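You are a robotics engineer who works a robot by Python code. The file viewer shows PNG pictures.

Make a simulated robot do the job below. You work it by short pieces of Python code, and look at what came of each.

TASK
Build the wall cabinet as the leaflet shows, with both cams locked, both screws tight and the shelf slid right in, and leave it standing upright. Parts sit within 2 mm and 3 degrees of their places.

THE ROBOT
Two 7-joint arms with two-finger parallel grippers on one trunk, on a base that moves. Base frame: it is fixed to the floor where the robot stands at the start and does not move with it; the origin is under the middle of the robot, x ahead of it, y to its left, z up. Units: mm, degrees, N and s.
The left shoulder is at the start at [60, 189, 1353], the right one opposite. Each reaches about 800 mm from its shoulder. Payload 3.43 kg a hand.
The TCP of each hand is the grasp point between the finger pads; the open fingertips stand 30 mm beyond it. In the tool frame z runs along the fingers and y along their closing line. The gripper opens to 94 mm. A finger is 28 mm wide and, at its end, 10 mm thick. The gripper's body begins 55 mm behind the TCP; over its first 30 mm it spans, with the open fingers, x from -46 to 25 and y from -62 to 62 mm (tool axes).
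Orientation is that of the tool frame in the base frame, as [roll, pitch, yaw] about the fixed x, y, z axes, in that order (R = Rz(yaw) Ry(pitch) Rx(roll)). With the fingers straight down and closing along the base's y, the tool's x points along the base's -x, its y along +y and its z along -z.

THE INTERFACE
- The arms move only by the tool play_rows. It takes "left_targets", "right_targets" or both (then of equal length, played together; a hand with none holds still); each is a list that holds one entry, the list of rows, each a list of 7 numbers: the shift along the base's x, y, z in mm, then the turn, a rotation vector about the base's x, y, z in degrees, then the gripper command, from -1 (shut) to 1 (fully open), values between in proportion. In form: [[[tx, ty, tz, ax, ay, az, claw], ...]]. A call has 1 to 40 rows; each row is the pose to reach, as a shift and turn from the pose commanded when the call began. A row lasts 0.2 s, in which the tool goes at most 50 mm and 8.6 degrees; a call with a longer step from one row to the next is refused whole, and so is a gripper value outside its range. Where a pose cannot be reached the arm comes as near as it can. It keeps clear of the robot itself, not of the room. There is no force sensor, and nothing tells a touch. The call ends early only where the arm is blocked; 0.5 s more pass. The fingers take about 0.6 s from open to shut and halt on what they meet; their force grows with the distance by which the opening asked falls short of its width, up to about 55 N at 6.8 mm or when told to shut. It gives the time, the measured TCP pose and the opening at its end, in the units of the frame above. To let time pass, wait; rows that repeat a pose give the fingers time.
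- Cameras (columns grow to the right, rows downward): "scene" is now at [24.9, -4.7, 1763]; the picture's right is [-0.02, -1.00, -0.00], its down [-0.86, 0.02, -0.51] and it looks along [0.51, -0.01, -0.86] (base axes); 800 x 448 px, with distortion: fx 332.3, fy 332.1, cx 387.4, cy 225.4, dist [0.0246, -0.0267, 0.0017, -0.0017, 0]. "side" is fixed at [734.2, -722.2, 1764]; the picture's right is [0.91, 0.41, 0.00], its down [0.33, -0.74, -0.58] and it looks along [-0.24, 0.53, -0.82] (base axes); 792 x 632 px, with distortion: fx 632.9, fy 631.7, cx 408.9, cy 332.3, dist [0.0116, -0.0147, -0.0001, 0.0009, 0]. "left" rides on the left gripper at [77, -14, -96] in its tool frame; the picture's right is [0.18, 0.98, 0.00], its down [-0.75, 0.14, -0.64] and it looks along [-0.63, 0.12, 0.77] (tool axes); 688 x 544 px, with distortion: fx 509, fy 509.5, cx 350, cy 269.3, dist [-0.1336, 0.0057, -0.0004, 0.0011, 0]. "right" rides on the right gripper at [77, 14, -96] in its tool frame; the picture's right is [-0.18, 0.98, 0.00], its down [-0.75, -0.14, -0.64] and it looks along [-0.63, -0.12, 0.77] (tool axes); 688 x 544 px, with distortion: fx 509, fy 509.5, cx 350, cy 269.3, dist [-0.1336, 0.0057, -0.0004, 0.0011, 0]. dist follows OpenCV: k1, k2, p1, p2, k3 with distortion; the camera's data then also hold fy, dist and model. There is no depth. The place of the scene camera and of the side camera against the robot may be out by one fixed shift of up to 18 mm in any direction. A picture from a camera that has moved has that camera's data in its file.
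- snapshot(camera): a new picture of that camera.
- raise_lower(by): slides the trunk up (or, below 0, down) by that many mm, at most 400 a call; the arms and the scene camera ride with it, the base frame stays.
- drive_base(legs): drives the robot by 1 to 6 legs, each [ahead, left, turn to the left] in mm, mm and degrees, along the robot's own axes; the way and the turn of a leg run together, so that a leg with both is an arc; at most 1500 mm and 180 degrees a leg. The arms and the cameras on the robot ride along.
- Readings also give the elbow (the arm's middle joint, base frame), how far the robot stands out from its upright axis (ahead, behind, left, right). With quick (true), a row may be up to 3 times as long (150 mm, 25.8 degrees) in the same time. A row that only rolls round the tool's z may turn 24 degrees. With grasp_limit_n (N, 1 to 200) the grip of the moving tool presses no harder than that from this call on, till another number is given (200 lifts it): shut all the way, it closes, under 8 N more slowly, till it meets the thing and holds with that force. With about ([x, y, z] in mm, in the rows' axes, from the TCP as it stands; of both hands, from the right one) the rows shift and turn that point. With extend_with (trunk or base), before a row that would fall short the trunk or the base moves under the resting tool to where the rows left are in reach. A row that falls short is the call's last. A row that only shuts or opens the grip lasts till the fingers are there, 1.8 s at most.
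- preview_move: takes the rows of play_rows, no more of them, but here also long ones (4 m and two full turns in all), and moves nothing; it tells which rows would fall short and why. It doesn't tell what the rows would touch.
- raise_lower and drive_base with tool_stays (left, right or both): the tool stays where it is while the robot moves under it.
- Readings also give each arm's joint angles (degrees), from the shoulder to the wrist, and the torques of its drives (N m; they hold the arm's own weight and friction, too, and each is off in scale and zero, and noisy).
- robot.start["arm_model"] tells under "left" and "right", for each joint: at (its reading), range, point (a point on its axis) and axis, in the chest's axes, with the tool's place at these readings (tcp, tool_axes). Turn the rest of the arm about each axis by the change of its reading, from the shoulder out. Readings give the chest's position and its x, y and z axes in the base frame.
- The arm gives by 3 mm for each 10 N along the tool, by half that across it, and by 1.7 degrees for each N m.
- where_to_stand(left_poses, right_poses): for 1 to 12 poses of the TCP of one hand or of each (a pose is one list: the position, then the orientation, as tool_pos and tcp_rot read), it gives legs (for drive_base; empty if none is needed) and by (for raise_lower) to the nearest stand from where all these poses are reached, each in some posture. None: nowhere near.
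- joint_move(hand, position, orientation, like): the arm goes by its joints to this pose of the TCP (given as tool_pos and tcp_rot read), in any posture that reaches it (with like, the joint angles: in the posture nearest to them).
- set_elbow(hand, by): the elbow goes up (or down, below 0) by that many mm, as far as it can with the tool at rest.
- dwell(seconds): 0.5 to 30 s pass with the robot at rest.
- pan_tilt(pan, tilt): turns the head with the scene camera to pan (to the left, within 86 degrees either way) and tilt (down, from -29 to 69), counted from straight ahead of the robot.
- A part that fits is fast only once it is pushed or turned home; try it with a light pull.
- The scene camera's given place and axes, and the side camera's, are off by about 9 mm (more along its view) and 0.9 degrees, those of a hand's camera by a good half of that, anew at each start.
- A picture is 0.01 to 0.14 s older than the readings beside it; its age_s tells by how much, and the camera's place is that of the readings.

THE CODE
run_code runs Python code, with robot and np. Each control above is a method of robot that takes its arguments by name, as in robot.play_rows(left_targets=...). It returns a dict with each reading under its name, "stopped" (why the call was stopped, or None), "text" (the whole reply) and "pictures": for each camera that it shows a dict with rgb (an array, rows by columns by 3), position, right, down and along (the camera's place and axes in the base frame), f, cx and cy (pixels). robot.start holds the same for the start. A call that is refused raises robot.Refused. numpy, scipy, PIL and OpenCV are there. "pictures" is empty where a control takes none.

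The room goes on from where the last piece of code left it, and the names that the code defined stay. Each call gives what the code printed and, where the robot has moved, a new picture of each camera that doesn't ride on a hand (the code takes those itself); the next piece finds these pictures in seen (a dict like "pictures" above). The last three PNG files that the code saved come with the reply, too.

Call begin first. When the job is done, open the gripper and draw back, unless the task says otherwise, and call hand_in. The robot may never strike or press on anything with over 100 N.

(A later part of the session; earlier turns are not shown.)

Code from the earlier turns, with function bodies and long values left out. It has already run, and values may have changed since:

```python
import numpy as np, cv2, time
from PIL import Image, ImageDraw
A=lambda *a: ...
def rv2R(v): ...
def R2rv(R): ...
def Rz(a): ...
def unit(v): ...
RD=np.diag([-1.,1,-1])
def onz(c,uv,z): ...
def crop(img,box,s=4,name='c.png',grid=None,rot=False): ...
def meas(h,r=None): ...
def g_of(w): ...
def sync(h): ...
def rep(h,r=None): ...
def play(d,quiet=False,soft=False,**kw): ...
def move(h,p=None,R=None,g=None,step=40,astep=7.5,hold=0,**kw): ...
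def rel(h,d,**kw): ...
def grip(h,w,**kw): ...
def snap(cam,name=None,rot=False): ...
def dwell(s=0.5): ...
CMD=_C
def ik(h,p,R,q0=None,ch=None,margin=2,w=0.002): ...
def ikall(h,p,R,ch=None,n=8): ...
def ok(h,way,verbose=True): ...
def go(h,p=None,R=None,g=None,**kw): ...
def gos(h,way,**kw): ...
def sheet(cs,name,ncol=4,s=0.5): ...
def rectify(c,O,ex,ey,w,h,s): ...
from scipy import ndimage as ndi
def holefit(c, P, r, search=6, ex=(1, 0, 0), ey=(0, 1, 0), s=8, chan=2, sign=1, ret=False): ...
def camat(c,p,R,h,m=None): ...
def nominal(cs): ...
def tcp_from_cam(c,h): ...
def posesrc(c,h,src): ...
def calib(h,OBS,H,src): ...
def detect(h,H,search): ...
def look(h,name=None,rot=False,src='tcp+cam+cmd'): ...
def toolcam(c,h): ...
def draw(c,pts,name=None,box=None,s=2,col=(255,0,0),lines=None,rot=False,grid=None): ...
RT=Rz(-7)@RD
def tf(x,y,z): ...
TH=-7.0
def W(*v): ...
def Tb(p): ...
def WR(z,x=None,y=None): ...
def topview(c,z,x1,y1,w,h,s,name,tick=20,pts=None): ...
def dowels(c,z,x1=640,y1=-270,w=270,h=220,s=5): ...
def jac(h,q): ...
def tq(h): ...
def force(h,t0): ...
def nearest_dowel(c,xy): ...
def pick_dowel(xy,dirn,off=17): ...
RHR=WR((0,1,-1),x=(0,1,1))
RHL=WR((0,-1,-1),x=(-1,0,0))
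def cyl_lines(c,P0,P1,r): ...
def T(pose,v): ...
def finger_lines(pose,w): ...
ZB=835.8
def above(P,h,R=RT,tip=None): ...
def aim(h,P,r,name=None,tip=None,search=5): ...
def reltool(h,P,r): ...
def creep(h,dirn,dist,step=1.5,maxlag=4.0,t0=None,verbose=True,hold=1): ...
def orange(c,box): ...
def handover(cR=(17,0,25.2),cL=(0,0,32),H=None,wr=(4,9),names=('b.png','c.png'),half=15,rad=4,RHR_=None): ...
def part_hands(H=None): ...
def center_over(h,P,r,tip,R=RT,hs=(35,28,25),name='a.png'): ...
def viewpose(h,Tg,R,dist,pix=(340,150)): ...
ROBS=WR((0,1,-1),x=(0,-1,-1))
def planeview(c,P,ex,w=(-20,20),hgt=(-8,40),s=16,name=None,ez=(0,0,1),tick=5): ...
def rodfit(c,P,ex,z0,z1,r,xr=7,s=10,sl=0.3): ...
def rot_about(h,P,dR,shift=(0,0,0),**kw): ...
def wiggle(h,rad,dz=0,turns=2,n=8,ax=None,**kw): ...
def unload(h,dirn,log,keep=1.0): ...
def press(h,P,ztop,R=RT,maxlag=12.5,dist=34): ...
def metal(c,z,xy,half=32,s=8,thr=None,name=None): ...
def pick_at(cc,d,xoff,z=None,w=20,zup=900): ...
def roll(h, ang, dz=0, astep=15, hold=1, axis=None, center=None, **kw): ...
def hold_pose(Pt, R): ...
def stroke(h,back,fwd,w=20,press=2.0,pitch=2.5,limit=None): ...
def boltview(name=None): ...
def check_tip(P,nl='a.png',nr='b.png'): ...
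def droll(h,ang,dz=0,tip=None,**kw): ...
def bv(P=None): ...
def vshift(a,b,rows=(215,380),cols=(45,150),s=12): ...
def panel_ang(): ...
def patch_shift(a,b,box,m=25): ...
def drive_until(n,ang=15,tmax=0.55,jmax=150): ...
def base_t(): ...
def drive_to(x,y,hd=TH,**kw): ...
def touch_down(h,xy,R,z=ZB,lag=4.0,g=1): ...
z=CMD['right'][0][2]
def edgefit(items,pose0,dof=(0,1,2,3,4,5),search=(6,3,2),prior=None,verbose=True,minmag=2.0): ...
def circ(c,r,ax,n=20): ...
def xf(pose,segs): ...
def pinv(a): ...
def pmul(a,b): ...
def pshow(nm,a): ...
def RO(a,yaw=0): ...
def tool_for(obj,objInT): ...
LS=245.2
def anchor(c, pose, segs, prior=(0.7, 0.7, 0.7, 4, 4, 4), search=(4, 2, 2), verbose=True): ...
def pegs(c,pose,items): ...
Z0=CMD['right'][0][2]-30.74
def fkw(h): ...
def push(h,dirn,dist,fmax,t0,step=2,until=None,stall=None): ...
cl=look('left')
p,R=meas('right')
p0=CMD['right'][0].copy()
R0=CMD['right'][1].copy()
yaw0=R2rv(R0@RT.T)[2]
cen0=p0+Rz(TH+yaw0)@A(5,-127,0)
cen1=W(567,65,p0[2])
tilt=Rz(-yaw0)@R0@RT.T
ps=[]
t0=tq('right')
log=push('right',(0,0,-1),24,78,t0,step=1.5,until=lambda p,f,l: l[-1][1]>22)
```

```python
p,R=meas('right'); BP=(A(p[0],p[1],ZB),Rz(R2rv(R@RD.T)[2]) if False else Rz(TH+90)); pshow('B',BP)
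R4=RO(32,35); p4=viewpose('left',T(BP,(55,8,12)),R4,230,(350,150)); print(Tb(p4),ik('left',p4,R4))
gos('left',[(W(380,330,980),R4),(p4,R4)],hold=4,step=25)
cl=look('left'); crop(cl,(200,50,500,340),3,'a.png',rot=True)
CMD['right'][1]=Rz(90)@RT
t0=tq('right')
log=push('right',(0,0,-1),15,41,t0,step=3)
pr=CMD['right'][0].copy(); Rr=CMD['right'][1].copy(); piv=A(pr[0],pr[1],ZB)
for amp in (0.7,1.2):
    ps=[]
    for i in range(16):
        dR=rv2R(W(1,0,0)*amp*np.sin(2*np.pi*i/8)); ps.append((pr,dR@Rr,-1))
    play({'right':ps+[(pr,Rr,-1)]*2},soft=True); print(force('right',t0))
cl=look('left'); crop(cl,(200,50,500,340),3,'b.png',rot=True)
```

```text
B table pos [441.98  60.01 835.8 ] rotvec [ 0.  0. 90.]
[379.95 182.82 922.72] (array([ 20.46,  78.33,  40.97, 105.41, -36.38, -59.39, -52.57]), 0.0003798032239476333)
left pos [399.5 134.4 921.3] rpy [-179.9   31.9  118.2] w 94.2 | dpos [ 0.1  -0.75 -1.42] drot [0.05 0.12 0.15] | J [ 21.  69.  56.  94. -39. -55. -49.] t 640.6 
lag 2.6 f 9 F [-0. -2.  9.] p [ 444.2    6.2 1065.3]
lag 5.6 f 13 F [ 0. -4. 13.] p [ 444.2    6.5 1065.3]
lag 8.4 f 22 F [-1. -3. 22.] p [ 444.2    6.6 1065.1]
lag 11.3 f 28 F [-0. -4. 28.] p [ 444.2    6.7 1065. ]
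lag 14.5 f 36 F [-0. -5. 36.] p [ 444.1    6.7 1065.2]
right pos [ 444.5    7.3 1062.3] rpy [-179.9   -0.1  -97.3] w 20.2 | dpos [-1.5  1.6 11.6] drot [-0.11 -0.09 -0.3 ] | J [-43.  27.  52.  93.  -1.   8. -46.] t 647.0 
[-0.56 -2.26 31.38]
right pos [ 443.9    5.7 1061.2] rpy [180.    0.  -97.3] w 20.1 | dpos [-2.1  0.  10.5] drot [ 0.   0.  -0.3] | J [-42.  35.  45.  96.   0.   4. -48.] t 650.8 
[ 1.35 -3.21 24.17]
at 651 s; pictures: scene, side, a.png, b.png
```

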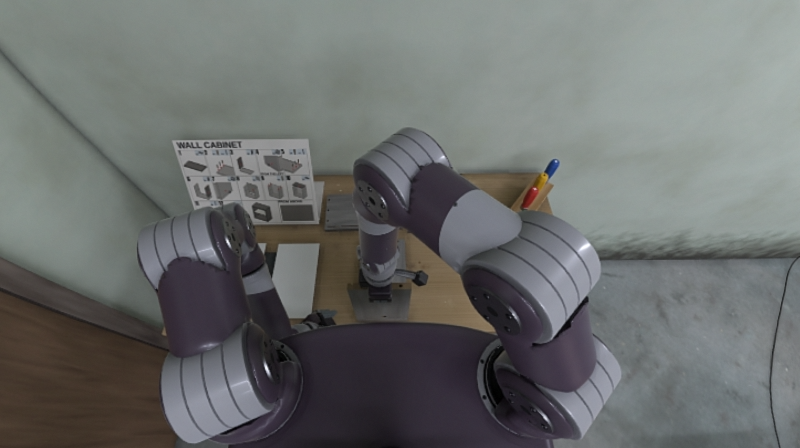

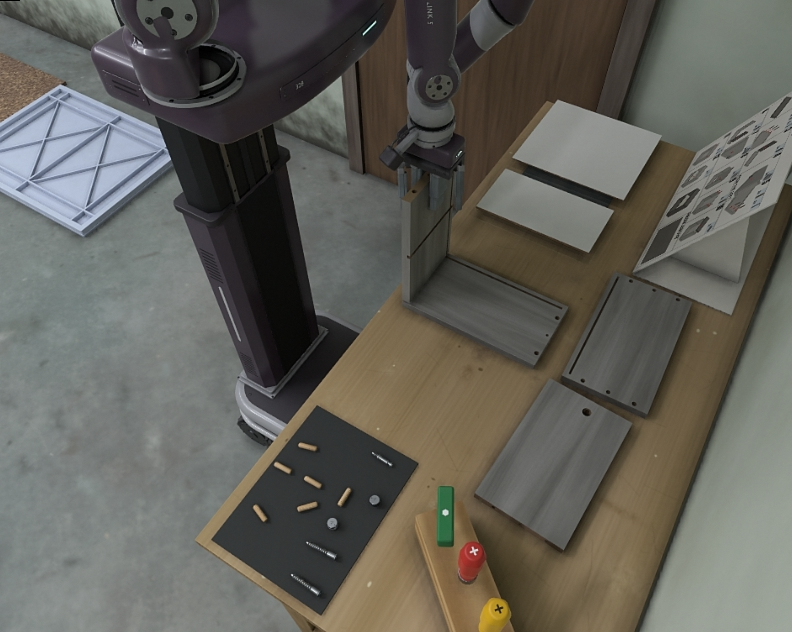

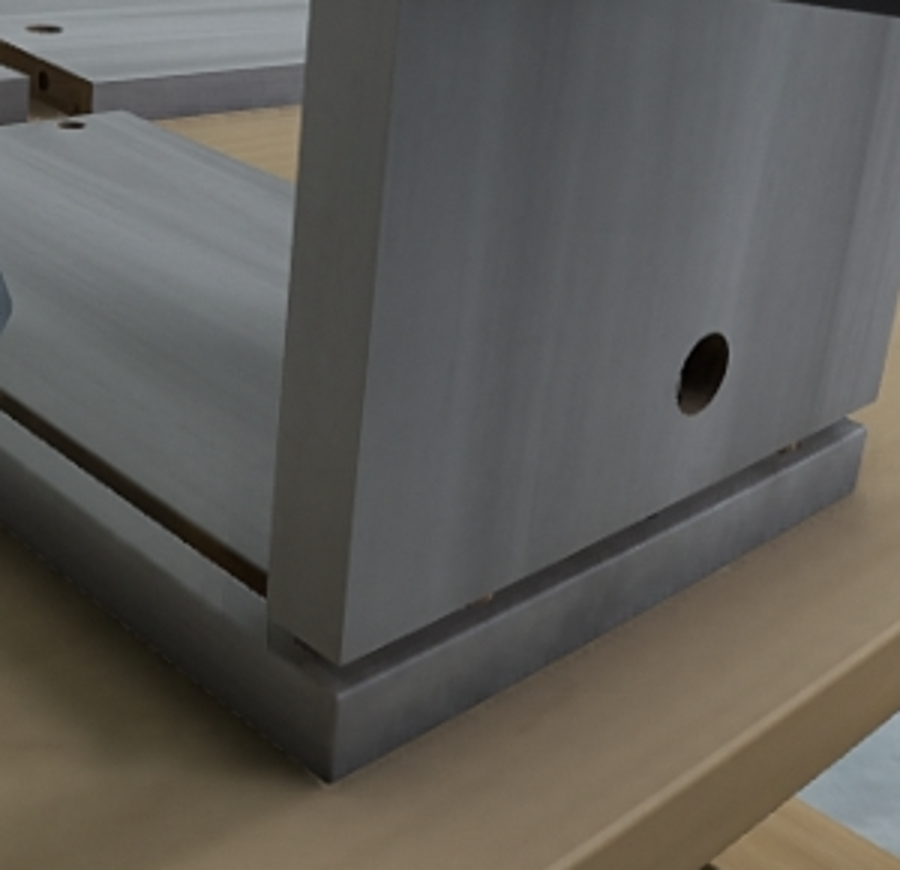

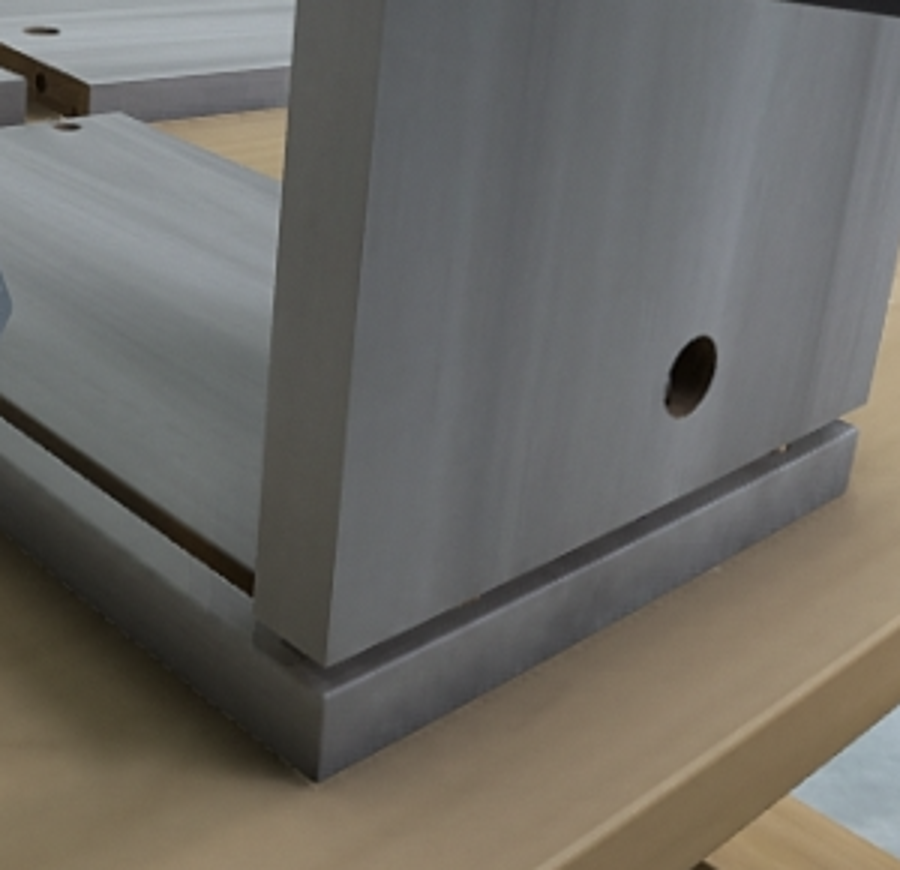

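```python
import os
import inspect
names='W Tb WR T base_t drive_to look draw topview planeview unrot rodfit dowels metal viewpose RO aim above center_over creep push force tq unload press wiggle rot_about roll droll hold_pose touch_down pick_dowel pick_at handover part_hands anchor pegs tool_for vshift patch_shift'.split()
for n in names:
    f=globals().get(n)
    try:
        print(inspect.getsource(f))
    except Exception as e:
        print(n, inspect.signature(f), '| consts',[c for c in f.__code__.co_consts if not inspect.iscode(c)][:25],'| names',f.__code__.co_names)
```

```text
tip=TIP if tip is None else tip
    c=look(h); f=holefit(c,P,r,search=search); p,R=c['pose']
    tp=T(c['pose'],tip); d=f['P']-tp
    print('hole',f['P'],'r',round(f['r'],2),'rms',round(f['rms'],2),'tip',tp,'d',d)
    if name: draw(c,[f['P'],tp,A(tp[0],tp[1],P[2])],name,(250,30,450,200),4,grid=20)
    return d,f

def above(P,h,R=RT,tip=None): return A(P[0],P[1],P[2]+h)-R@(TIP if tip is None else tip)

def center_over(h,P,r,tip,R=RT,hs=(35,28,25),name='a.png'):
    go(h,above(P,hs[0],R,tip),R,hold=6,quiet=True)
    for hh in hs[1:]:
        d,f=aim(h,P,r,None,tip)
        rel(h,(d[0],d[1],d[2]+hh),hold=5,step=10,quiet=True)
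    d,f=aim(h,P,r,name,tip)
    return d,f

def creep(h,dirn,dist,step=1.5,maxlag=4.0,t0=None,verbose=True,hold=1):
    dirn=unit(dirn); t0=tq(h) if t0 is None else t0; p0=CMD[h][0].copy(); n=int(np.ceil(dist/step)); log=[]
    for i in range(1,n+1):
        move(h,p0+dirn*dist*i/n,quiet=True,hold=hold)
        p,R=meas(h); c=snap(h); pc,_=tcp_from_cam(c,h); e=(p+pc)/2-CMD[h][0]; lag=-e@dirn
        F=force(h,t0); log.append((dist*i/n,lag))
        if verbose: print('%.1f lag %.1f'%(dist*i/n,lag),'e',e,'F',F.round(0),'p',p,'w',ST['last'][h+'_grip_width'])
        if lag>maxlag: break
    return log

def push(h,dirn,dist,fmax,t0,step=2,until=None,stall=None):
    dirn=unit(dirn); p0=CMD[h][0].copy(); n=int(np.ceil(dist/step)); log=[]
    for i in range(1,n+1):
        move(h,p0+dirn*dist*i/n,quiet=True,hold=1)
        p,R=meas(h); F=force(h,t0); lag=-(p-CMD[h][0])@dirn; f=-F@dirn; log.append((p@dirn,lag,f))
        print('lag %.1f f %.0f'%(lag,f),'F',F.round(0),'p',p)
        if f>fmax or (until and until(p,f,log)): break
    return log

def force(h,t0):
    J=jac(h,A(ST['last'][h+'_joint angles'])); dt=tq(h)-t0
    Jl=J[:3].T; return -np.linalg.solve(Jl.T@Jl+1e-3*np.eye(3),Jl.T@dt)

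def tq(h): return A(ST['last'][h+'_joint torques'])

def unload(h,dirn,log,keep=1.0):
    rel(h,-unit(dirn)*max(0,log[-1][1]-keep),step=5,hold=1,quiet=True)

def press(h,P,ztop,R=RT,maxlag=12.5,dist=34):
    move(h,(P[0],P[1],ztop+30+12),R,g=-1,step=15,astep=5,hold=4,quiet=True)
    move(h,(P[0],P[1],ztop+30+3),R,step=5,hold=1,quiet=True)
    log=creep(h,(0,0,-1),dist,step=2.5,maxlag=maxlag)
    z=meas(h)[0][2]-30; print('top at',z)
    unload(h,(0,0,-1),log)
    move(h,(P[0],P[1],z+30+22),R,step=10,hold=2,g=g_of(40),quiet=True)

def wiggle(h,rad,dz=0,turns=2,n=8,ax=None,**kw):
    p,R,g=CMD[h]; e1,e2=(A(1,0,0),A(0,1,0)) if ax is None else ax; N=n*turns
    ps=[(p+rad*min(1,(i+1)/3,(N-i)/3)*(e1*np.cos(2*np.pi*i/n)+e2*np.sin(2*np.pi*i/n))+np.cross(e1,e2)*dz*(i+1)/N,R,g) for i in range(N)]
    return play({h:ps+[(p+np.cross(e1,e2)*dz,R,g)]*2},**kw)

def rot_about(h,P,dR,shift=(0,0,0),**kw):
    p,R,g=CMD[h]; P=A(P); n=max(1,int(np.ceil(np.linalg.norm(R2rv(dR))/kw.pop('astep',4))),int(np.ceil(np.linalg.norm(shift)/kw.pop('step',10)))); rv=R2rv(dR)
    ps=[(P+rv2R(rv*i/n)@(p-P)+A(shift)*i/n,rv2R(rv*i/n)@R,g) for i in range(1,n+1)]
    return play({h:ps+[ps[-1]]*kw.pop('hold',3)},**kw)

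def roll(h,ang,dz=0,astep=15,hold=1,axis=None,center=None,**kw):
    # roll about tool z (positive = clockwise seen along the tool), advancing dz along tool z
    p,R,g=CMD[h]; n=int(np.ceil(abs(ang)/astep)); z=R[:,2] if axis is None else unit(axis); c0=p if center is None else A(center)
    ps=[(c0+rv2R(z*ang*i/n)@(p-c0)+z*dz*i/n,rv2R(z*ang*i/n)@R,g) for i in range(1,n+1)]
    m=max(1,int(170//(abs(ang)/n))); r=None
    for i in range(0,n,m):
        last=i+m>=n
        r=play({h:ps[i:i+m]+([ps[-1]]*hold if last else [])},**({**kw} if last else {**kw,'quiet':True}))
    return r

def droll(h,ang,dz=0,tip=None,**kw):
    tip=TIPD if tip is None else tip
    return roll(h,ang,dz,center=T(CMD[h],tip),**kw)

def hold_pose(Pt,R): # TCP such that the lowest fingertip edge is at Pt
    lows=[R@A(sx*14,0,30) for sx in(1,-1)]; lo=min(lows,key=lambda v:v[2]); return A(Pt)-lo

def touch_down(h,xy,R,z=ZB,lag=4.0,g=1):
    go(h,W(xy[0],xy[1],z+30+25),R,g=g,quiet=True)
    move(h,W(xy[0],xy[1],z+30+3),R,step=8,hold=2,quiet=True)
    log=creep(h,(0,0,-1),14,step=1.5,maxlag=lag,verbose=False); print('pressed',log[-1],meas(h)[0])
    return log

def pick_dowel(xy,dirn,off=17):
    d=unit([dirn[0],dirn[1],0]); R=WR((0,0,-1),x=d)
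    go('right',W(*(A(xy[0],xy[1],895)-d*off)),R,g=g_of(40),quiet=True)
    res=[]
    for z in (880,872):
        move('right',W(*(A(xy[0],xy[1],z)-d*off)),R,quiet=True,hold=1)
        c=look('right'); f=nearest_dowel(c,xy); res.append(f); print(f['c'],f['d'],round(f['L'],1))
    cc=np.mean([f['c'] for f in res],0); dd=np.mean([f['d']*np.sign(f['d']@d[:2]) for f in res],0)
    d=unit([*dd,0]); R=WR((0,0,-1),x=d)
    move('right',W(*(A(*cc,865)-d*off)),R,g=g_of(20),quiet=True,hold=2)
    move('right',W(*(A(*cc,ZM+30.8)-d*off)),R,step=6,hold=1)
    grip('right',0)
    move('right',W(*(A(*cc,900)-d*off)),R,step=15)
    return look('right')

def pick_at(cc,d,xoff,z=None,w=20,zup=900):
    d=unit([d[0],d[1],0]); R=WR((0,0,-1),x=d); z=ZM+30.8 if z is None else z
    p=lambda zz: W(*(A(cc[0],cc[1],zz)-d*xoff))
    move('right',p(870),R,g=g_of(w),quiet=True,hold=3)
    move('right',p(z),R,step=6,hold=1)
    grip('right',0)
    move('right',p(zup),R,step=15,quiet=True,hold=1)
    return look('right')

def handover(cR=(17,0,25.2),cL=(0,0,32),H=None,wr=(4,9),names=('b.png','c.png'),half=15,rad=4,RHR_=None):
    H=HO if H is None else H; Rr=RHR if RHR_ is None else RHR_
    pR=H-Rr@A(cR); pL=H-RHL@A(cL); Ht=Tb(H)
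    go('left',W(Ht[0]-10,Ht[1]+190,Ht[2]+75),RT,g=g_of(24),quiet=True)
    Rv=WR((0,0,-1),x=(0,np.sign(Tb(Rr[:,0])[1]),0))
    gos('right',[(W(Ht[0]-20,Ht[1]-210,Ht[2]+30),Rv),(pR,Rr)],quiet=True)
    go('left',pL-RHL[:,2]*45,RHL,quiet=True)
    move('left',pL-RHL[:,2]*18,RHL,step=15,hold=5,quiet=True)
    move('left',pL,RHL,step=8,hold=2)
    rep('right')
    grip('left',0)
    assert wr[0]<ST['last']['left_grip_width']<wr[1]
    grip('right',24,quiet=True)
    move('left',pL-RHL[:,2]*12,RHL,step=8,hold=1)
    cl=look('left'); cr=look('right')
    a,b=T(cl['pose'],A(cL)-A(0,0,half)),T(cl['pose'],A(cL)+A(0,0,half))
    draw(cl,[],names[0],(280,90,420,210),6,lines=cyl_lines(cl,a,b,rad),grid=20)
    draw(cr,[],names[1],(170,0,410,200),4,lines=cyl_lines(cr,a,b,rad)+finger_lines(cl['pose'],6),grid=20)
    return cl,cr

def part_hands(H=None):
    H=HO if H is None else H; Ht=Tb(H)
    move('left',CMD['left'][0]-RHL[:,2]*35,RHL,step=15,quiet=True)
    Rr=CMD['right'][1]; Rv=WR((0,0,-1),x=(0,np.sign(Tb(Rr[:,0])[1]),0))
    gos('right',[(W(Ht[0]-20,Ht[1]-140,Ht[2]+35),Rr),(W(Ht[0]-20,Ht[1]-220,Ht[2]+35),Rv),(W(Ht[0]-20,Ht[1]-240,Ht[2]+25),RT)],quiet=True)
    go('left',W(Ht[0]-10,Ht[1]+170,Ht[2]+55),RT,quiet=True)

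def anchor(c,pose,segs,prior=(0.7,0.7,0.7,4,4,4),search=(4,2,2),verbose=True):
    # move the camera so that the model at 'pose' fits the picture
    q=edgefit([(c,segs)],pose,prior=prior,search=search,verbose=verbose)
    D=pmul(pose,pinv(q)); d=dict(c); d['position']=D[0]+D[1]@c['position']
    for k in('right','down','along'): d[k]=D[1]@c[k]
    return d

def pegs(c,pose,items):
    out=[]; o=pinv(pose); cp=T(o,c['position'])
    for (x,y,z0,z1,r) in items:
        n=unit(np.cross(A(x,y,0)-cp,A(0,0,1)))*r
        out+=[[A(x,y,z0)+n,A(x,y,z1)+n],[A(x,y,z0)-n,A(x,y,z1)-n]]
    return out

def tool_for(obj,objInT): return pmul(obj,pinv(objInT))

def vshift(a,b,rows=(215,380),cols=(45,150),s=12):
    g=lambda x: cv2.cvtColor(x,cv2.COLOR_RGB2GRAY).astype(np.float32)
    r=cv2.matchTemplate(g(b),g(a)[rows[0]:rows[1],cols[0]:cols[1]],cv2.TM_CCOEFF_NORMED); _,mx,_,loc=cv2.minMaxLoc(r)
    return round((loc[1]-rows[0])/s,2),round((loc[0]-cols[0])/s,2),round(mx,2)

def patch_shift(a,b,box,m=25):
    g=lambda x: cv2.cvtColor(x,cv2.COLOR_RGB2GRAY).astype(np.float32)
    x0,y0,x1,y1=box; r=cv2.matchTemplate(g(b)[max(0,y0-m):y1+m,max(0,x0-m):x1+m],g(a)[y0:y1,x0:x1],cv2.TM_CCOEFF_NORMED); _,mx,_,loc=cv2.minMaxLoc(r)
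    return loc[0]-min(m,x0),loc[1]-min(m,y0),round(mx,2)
at 651 s; pictures: none, as the robot has not moved
```

```python
rep('left');rep('right')
print('LS',LS,'TH',TH,'RD',RD,'RT',RT,'ROBS',ROBS,'RHR',RHR,'RHL',RHL,'BP',BP)
snap('side','a.png'); snap('scene','b.png'); cl=look('left','c.png')
```

```text
left pos [398.6 134.7 922.8] rpy [-179.9   32.   118.1] w 94.2 | dpos [-0.8  -0.45  0.08] drot [-0.04  0.07  0.05] | J [ 21.  74.  53.  92. -39. -55. -49.] t 650.8 
right pos [ 443.9    5.7 1061.2] rpy [180.    0.  -97.3] w 20.1 | dpos [-2.1  0.  10.5] drot [ 0.   0.  -0.3] | J [-42.  35.  45.  96.   0.   4. -48.] t 650.8 
LS 245.2 TH -7.0 RD [[-1.  0.  0.]
 [ 0.  1.  0.]
 [ 0.  0. -1.]] RT [[-0.99  0.12  0.  ]
 [ 0.12  0.99  0.  ]
 [ 0.    0.   -1.  ]] ROBS [[-0.09 -0.99  0.09]
 [-0.7   0.12  0.7 ]
 [-0.71  0.   -0.71]] RHR [[ 0.09  0.99  0.09]
 [ 0.7  -0.12  0.7 ]
 [ 0.71  0.   -0.71]] RHL [[-0.99  0.09 -0.09]
 [ 0.12  0.7  -0.7 ]
 [ 0.   -0.71 -0.71]] BP (array([446. ,   5.7, 835.8]), array([[ 0.12, -0.99,  0.  ],
       [ 0.99,  0.12,  0.  ],
       [ 0.  ,  0.  ,  1.  ]]))
at 651 s; pictures: a.png, b.png, c.png
```

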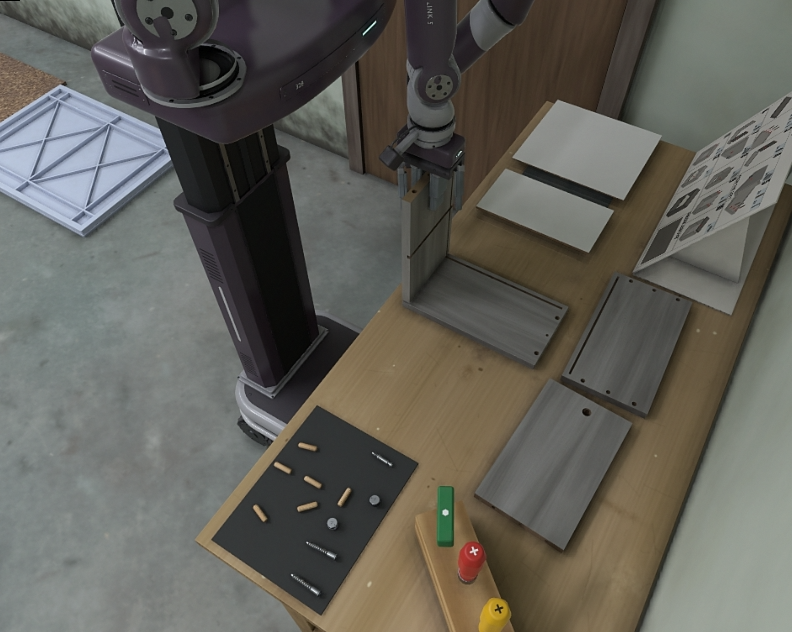

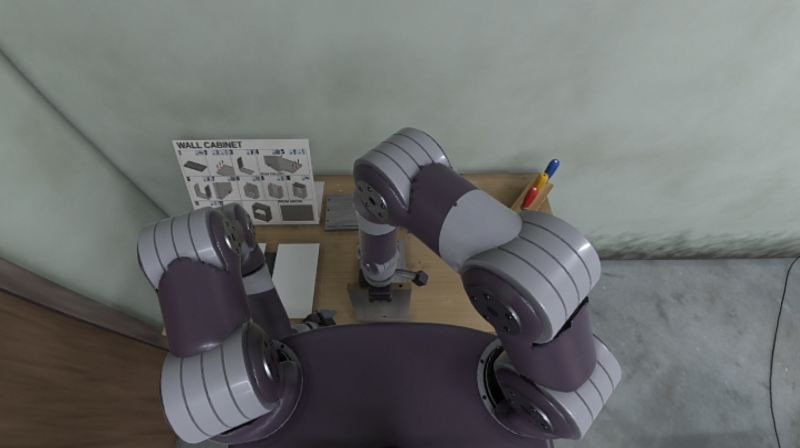

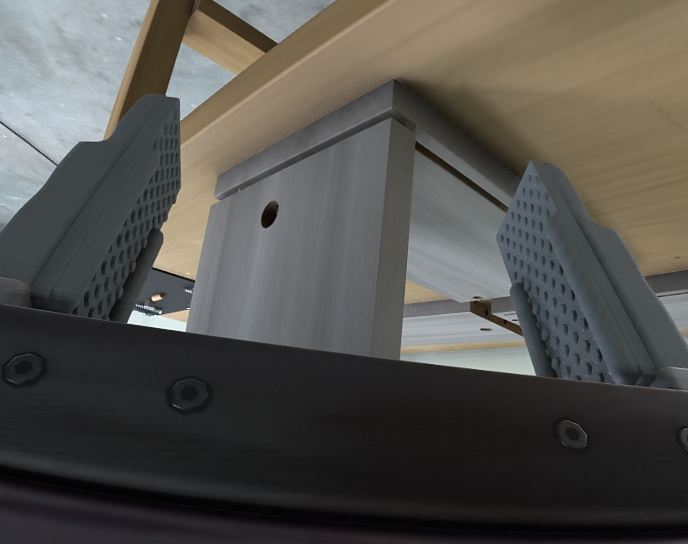

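```python
def gapview(c,B,name=None):
    a=planeview(c,T(B,(0,8,0)),-B[1][:,0],(-90,80),(-20,20),6)
    b=planeview(c,T(B,(80,0,0)),B[1][:,1],(-60,25),(-20,20),12)
    im=np.vstack([a,b])
    if name: Image.fromarray(im).save(name)
    return im
cl=look('left'); g0=gapview(cl,BP)
p,R=meas('right'); R90=Rz(90)@RT
move('right',A(445.5,5.7,1060.5),R90,step=4,hold=3)
grip('right',50)
move('right',A(445.5,5.7,1135),R90,step=15,hold=2)
cr=look('right','b.png'); cl=look('left','c.png')
Image.fromarray(np.vstack([g0,gapview(cl,BP)])).save('a.png')
```

```text
right pos [ 441.5    5.  1060.5] rpy [180.    0.1 -97.2] w 20.1 | dpos [-4.  -0.7  0. ] drot [ 0.1  -0.01 -0.2 ] | J [-43.  34.  45.  97.   1.   4. -48.] t 652.0 
right pos [ 442.9    5.6 1060.3] rpy [179.9   0.  -97.2] w 50.1 | dpos [-2.6 -0.1 -0.2] drot [ 0.01  0.1  -0.2 ] | J [-43.  35.  45.  96.   1.   4. -48.] t 653.1 
right pos [ 442.8    6.1 1133.6] rpy [179.9   0.  -97.2] w 50.1 | dpos [-2.7  0.4 -1.4] drot [ 0.01  0.1  -0.2 ] | J [-43.  22.  41. 105.   0.  12. -47.] t 655.0
at 655 s; pictures: scene, side, b.png, c.png, a.png
```

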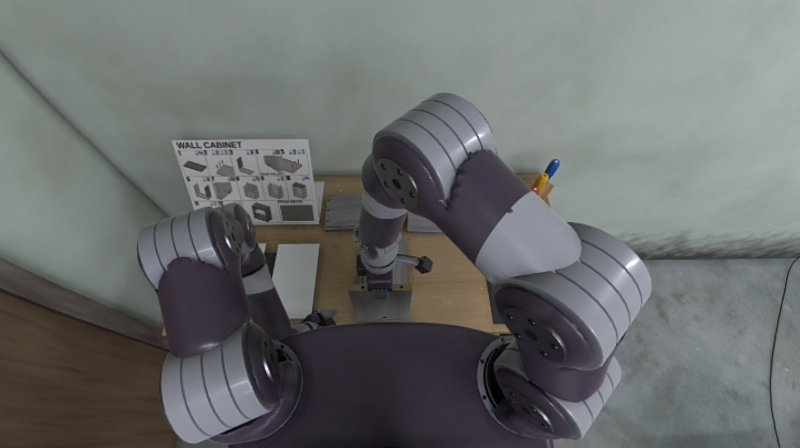

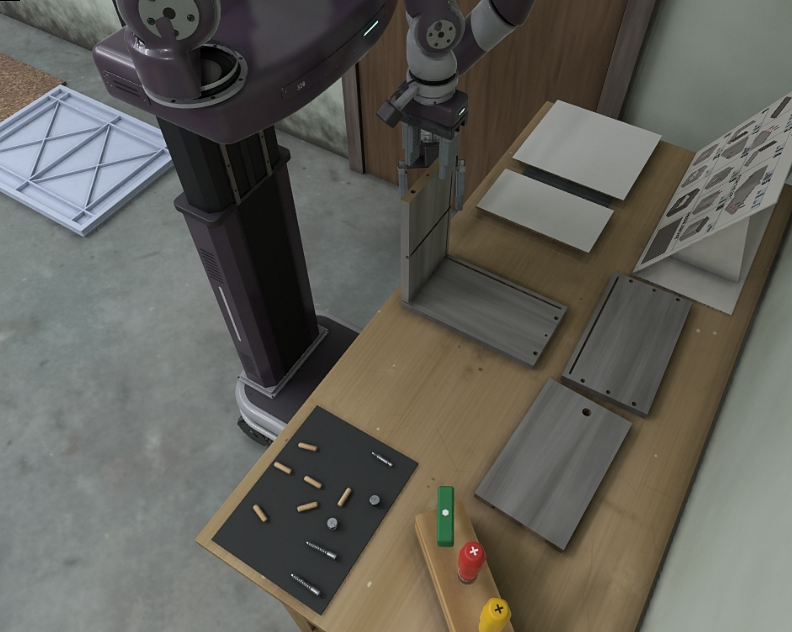

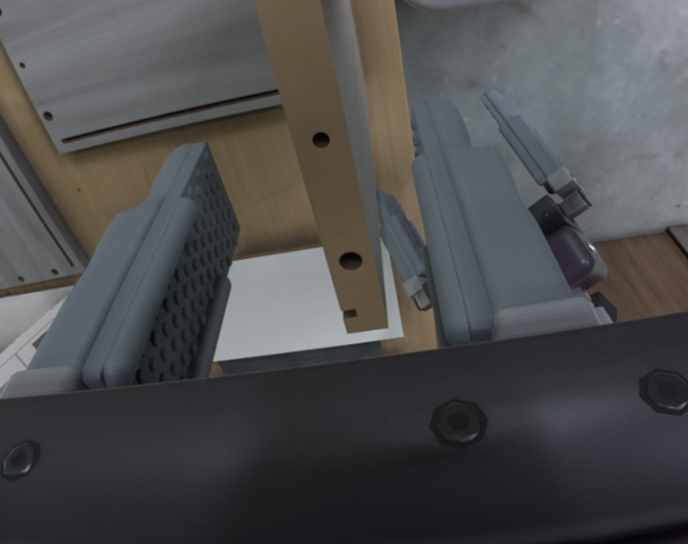

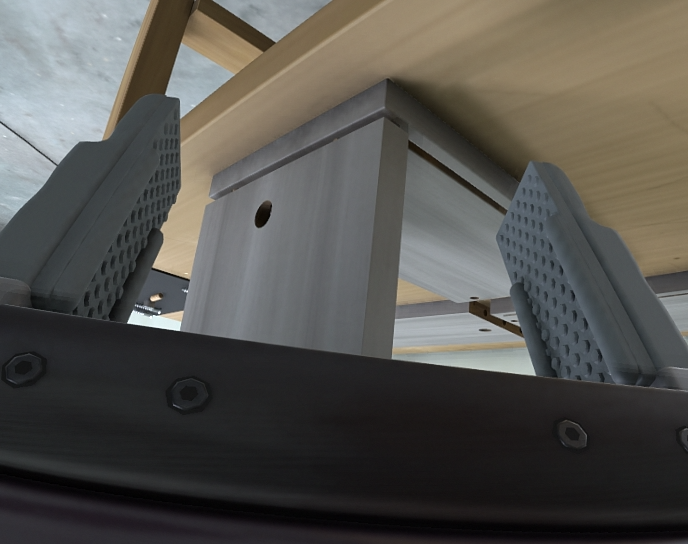

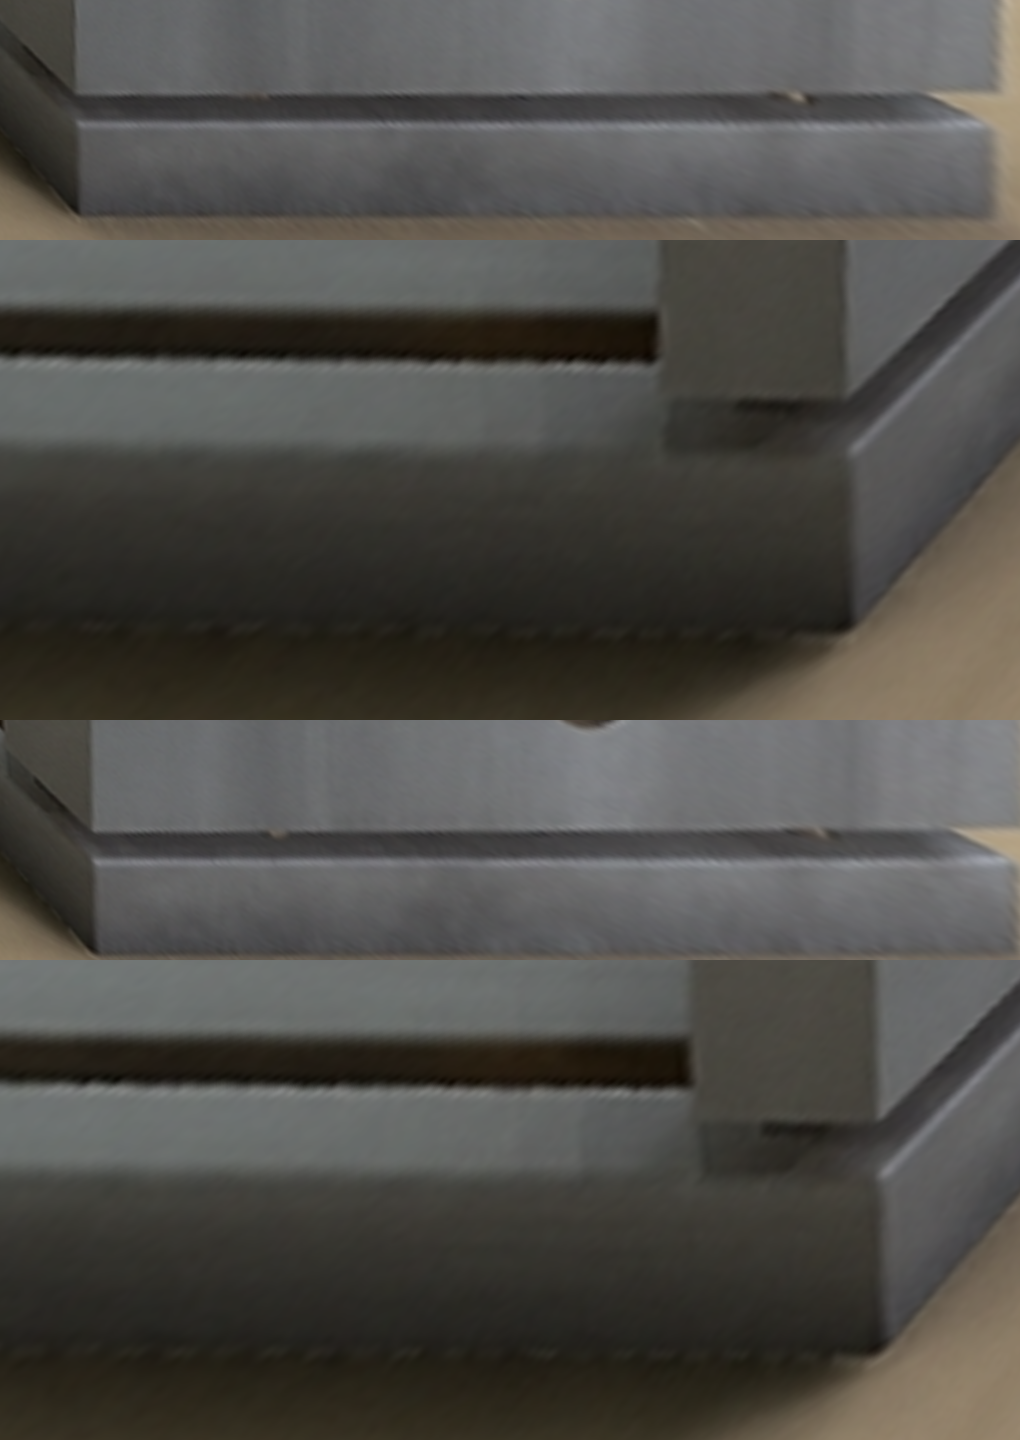

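```python
CMD['right'][0]=CMD['right'][0]+A(-2.65,0.15,-0.5); CMD['right'][1]=Rz(-0.2)@CMD['right'][1]
cr=look('right')
zt=ZB+LS+4.3
P0=onz(cr,(321,140),zt); P1=onz(cr,(350,261),zt); print(Tb(P0),Tb(P1),np.linalg.norm(P1-P0))
def gapmeas(c,B):
    a=planeview(c,T(B,(0,8,0)),-B[1][:,0],(-80,70),(-8,12),10).astype(float).mean(2)
    out=[]
    for x0,x1 in((100,300),(600,900),(1300,1420)):
        pr=ndi.gaussian_filter1d(a[:,x0:x1].mean(1),2,order=1); k1=pr[:150].argmin(); k2=k1+3+pr[k1+3:].argmax(); out.append((round(12-k1/10,1),round(12-k2/10,1),round((k2-k1)/10,1)))
    return out
cl=look('left'); print(gapmeas(cl,(BP[0]+W(-3,0,0),BP[1])))
ex=unit(P1-P0); Pp=P0+ex*52
move('right',A(Pp[0],Pp[1],zt+30+12),R90,g=-1,step=15,hold=5)
move('right',A(Pp[0],Pp[1],zt+30+3),R90,step=5,hold=2)
t0=tq('right')
B1=(BP[0]+W(-3,0,0),BP[1])
for i in range(9):
    rel('right',(0,0,-2),hold=1,quiet=True); p,R=meas('right'); F=force('right',t0)
    print('e',p-CMD['right'][0],'F',F.round(0),'z',p[2],gapmeas(look('left'),B1))
    if F[2]>42 or (p-CMD['right'][0])[2]>15.5: break
cl=look('left','c.png'); gapview(cl,B1,'a.png');
```

```text
[ 438.75   60.37 1085.3 ] [ 438.84  106.67 1085.3 ] 46.302235924149514
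[(np.float64(4.4), np.float64(0.0), np.float64(4.4)), (np.float64(4.6), np.float64(0.0), np.float64(4.6)), (np.float64(4.7), np.float64(0.0), np.float64(4.7))]
right pos [ 449.    58.  1126.3] rpy [179.9  -0.1 -96.8] w 0.0 | dpos [-0.27 -0.05 -1.  ] drot [-0.09  0.11  0.2 ] | J [-49.  28.  38.  98.   0.  17. -41.] t 656.9 
right pos [ 449.8   59.4 1118.9] rpy [180.   -0.1 -96.8] w 0.0 | dpos [0.53 1.35 0.6 ] drot [-0.1   0.01  0.2 ] | J [-49.  29.  39.  97.   0.  16. -41.] t 657.8 
e [0.53 1.25 2.6 ] F [0. 1. 5.] z 1118.9 [(np.float64(4.6), np.float64(0.3), np.float64(4.3)), (np.float64(4.7), np.float64(0.1), np.float64(4.6)), (np.float64(4.7), np.float64(0.0), np.float64(4.7))]
e [0.53 1.25 4.6 ] F [-1.  0. 12.] z 1118.9 [(np.float64(4.6), np.float64(0.2), np.float64(4.4)), (np.float64(4.7), np.float64(0.1), np.float64(4.6)), (np.float64(4.7), np.float64(0.0), np.float64(4.7))]
e [0.63 1.25 6.5 ] F [-0. -0. 16.] z 1118.8 [(np.float64(4.8), np.float64(0.5), np.float64(4.3)), (np.float64(4.9), np.float64(0.4), np.float64(4.5)), (np.float64(4.9), np.float64(0.3), np.float64(4.6))]
e [0.43 1.25 8.5 ] F [-1. -1. 22.] z 1118.8 [(np.float64(5.1), np.float64(0.8), np.float64(4.3)), (np.float64(5.2), np.float64(0.7), np.float64(4.5)), (np.float64(5.3), np.float64(0.6), np.float64(4.7))]
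e [ 0.43  1.35 10.5 ] F [-2. -1. 27.] z 1118.8 [(np.float64(5.1), np.float64(0.8), np.float64(4.3)), (np.float64(5.3), np.float64(0.7), np.float64(4.6)), (np.float64(5.3), np.float64(0.6), np.float64(4.7))]
e [ 0.53  1.75 12.4 ] F [-3. -1. 31.] z 1118.7 [(np.float64(4.9), np.float64(0.7), np.float64(4.2)), (np.float64(5.1), np.float64(0.6), np.float64(4.5)), (np.float64(5.2), np.float64(0.5), np.float64(4.7))]
e [ 0.43  0.95 13.9 ] F [-2. -3. 36.] z 1118.2 [(np.float64(4.3), np.float64(0.2), np.float64(4.1)), (np.float64(4.6), np.float64(0.1), np.float64(4.5)), (np.float64(4.7), np.float64(0.0), np.float64(4.7))]
e [ 0.53  1.45 15.7 ] F [-3. -3. 41.] z 1118.0 [(np.float64(4.2), np.float64(0.4), np.float64(3.8)), (np.float64(4.7), np.float64(0.3), np.float64(4.4)), (np.float64(5.0), np.float64(0.3), np.float64(4.7))]
at 662 s; pictures: scene, side, c.png, a.png
```

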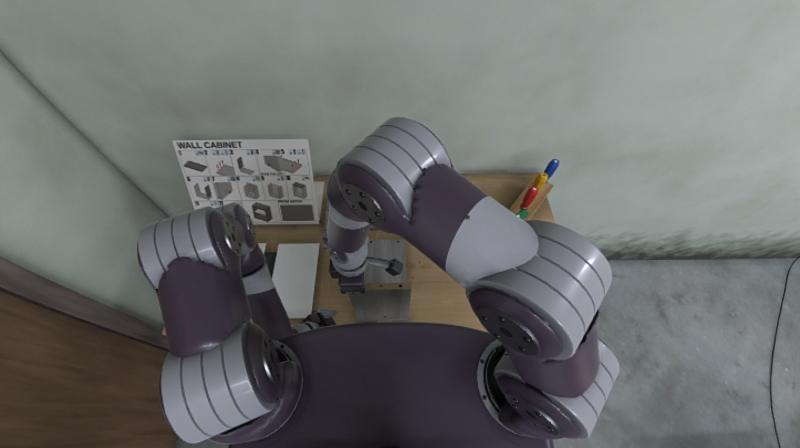

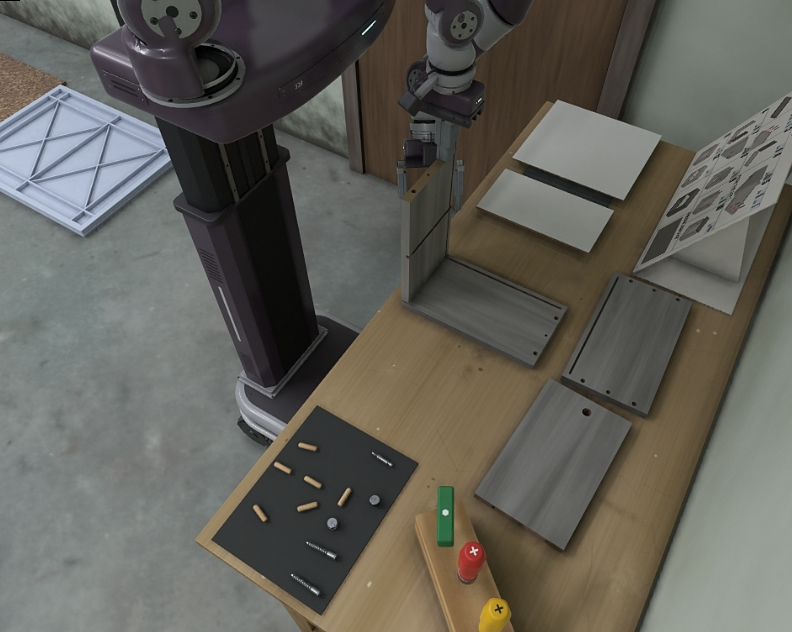

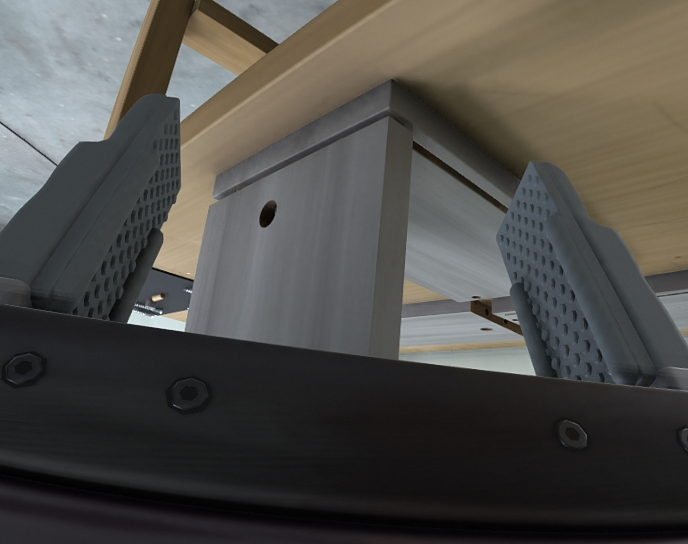

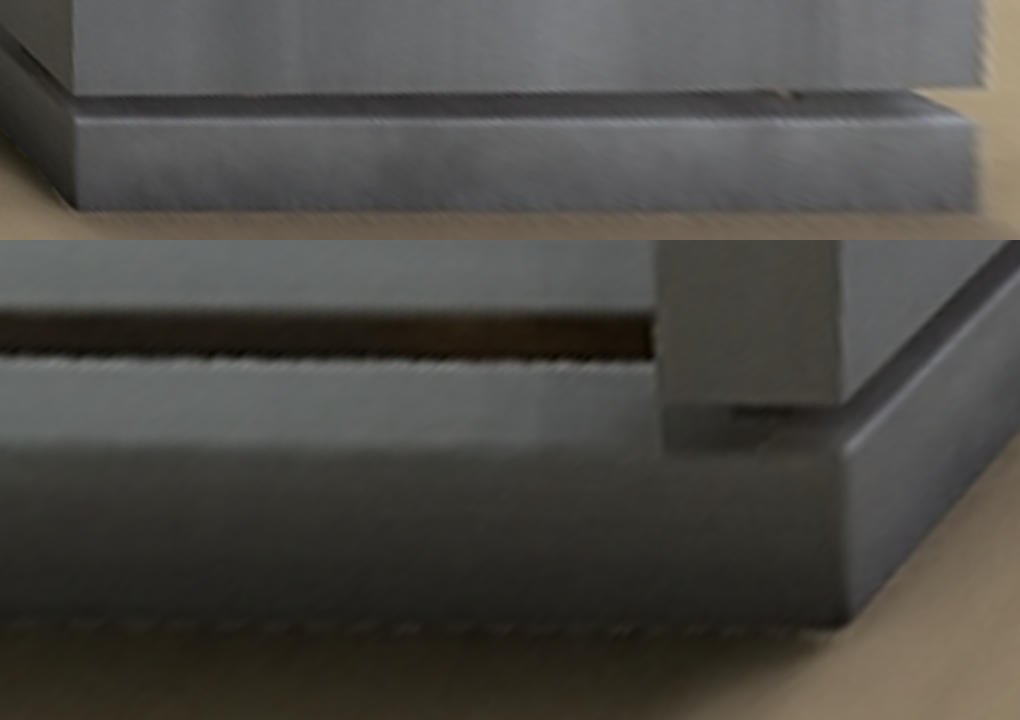

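```python
def gm(): 
    g=gapmeas(look('left'),B1); return [float(x[2]) for x in g]
def press_more(h,t0,fmax,lagmax,n=6,step=1.0,obs=gm):
    for i in range(n):
        rel(h,(0,0,-step),hold=1,quiet=True); p,R=meas(h); F=force(h,t0); e=p-CMD[h][0]
        print('e',e,'F',F.round(0),'z',p[2],obs() if obs else '')
        if F[2]>fmax or e[2]>lagmax: break
press_more('right',t0,45,17.5)
z=meas('right')[0][2]
move('right',A(Pp[0],Pp[1],z),R90,step=6,quiet=True)
move('right',A(Pp[0],Pp[1],z+8),R90,step=6,hold=1,quiet=True); print(gm())
Pf=P0-ex*52
move('right',A(Pf[0],Pf[1],z+8),R90,step=20,hold=2)
move('right',A(Pf[0],Pf[1],z+3),R90,step=5,hold=2,quiet=True); t0=tq('right')
move('right',A(Pf[0],Pf[1],z-8),R90,step=3,hold=1)
press_more('right',t0,45,17,n=8,step=1.5)
cl=look('left','c.png'); gapview(cl,B1,'a.png');
```

```text
e [-0.27  0.65 16.3 ] F [-4. -1. 44.] z 1117.6 [3.9, 4.4, 4.4]
PROBLEM stopped in row 2 (right hand): the arm was blocked; the commanded pose is now the measured one []
right pos [ 453.1   60.9 1118. ] rpy [-179.9   -0.2  -96.8] w 0.1 | dpos [ 3.83  2.85 17.7 ] drot [-0.21 -0.08  0.2 ] | J [-49.  30.  38.  96.  -1.  16. -40.] t 663.6 STOP stopped in row 2 (right hand): the arm was blocked; the commanded pose is now the measured one
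Traceback (most recent call last):
  File "code97", line 8, in <module>
    press_more('right',t0,45,17.5)
    ~~~~~~~~~~^^^^^^^^^^^^^^^^^^^^
  File "code97", line 5, in press_more
    rel(h,(0,0,-step),hold=1,quiet=True); p,R=meas(h); F=force(h,t0); e=p-CMD[h][0]
    ~~~^^^^^^^^^^^^^^^^^^^^^^^^^^^^^^^^^
Stop: stopped in row 2 (right hand): the arm was blocked; the commanded pose is now the measured one[]
at 664 s; pictures: scene, side
```

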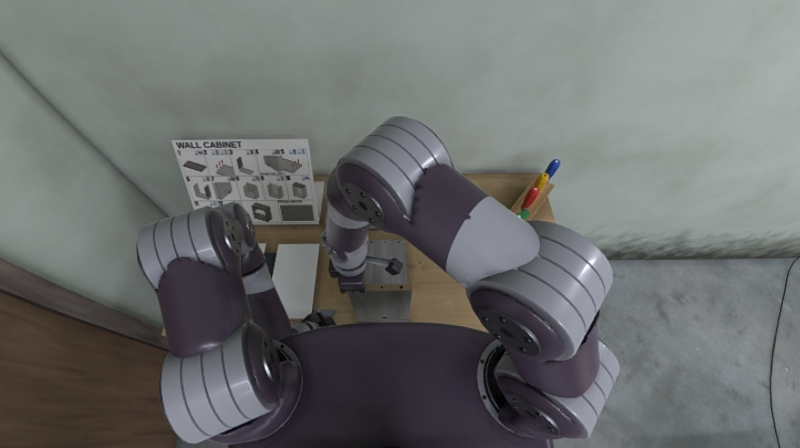

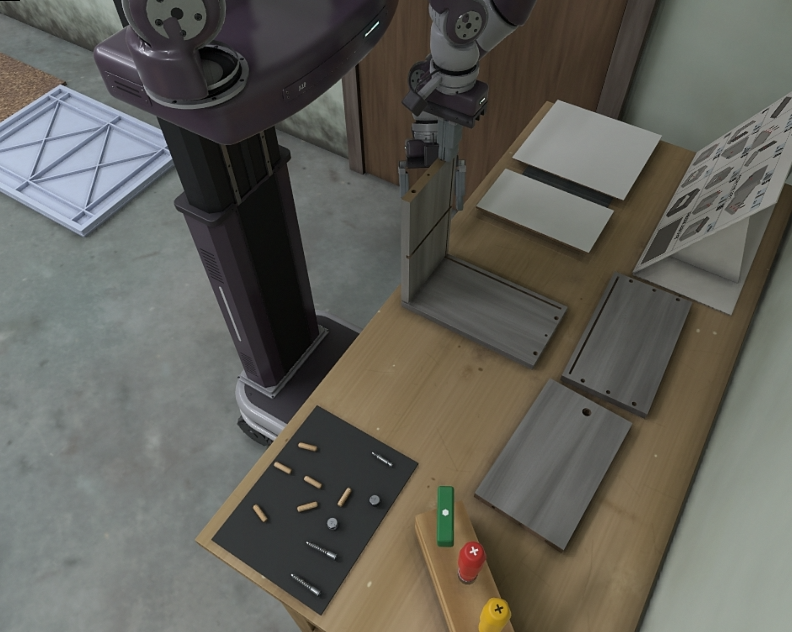

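```python
move('right',CMD['right'][0]+A(0,0,15),R90,step=6,hold=2); print(gm())
cl=look('left','c.png'); gapview(cl,B1,'a.png')
move('right',A(P0[0],P0[1],1140),R90,g=g_of(50),step=20,hold=3)
cr=look('right','b.png')
a=np.radians(15)
RPR=WR((0,np.sin(a),-np.cos(a)),x=(0,-np.cos(a),-np.sin(a))); RPL=WR((0,-np.sin(a),-np.cos(a)),x=(0,np.cos(a),-np.sin(a)))
print(ikall('left',W(438,125,1125),RPL)[:5]); print(ikall('right',W(438,0,1125),RPR)[:3])
```

```text
right pos [ 452.5   61.3 1132.9] rpy [-179.6   -0.1  -96.8] w 0.0 | dpos [-0.6  0.4 -0.1] drot [-0.15 -0.39  0.2 ] | J [-49.  27.  38.  97.  -1.  18. -40.] t 664.6 
[3.7, 4.2, 4.5]
right pos [ 441.4    4.6 1139.9] rpy [-179.9   -0.1  -96.8] w 50.3 | dpos [-1.44 -1.85 -0.1 ] drot [-0.11 -0.09  0.2 ] | J [-43.  21.  41. 106.  -1.  12. -47.] t 665.9 
[(0.0, array([-14.,  33.,  26., 131., -50., -19., -28.])), (0.0, array([-14.,  33.,  25., 131., -50., -19., -28.])), (0.0, array([-14.,  30.,  29., 129., 128.,  18., 155.])), (0.0, array([-14.,  19.,  46., 118., 113.,  16., 170.])), (0.0, array([-14.,  41.,  12., 139., -44., -21., -34.]))]
[(0.0, array([ -22.,   -8.,   82.,   92.,   59.,   16., -125.])), (0.0, array([-22.,  34.,  24., 129., -48., -19., -20.])), (0.0, array([-22.,  33.,  26., 128., 131.,  19., 161.]))]
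at 666 s; pictures: scene, side, c.png, a.png, b.png
```

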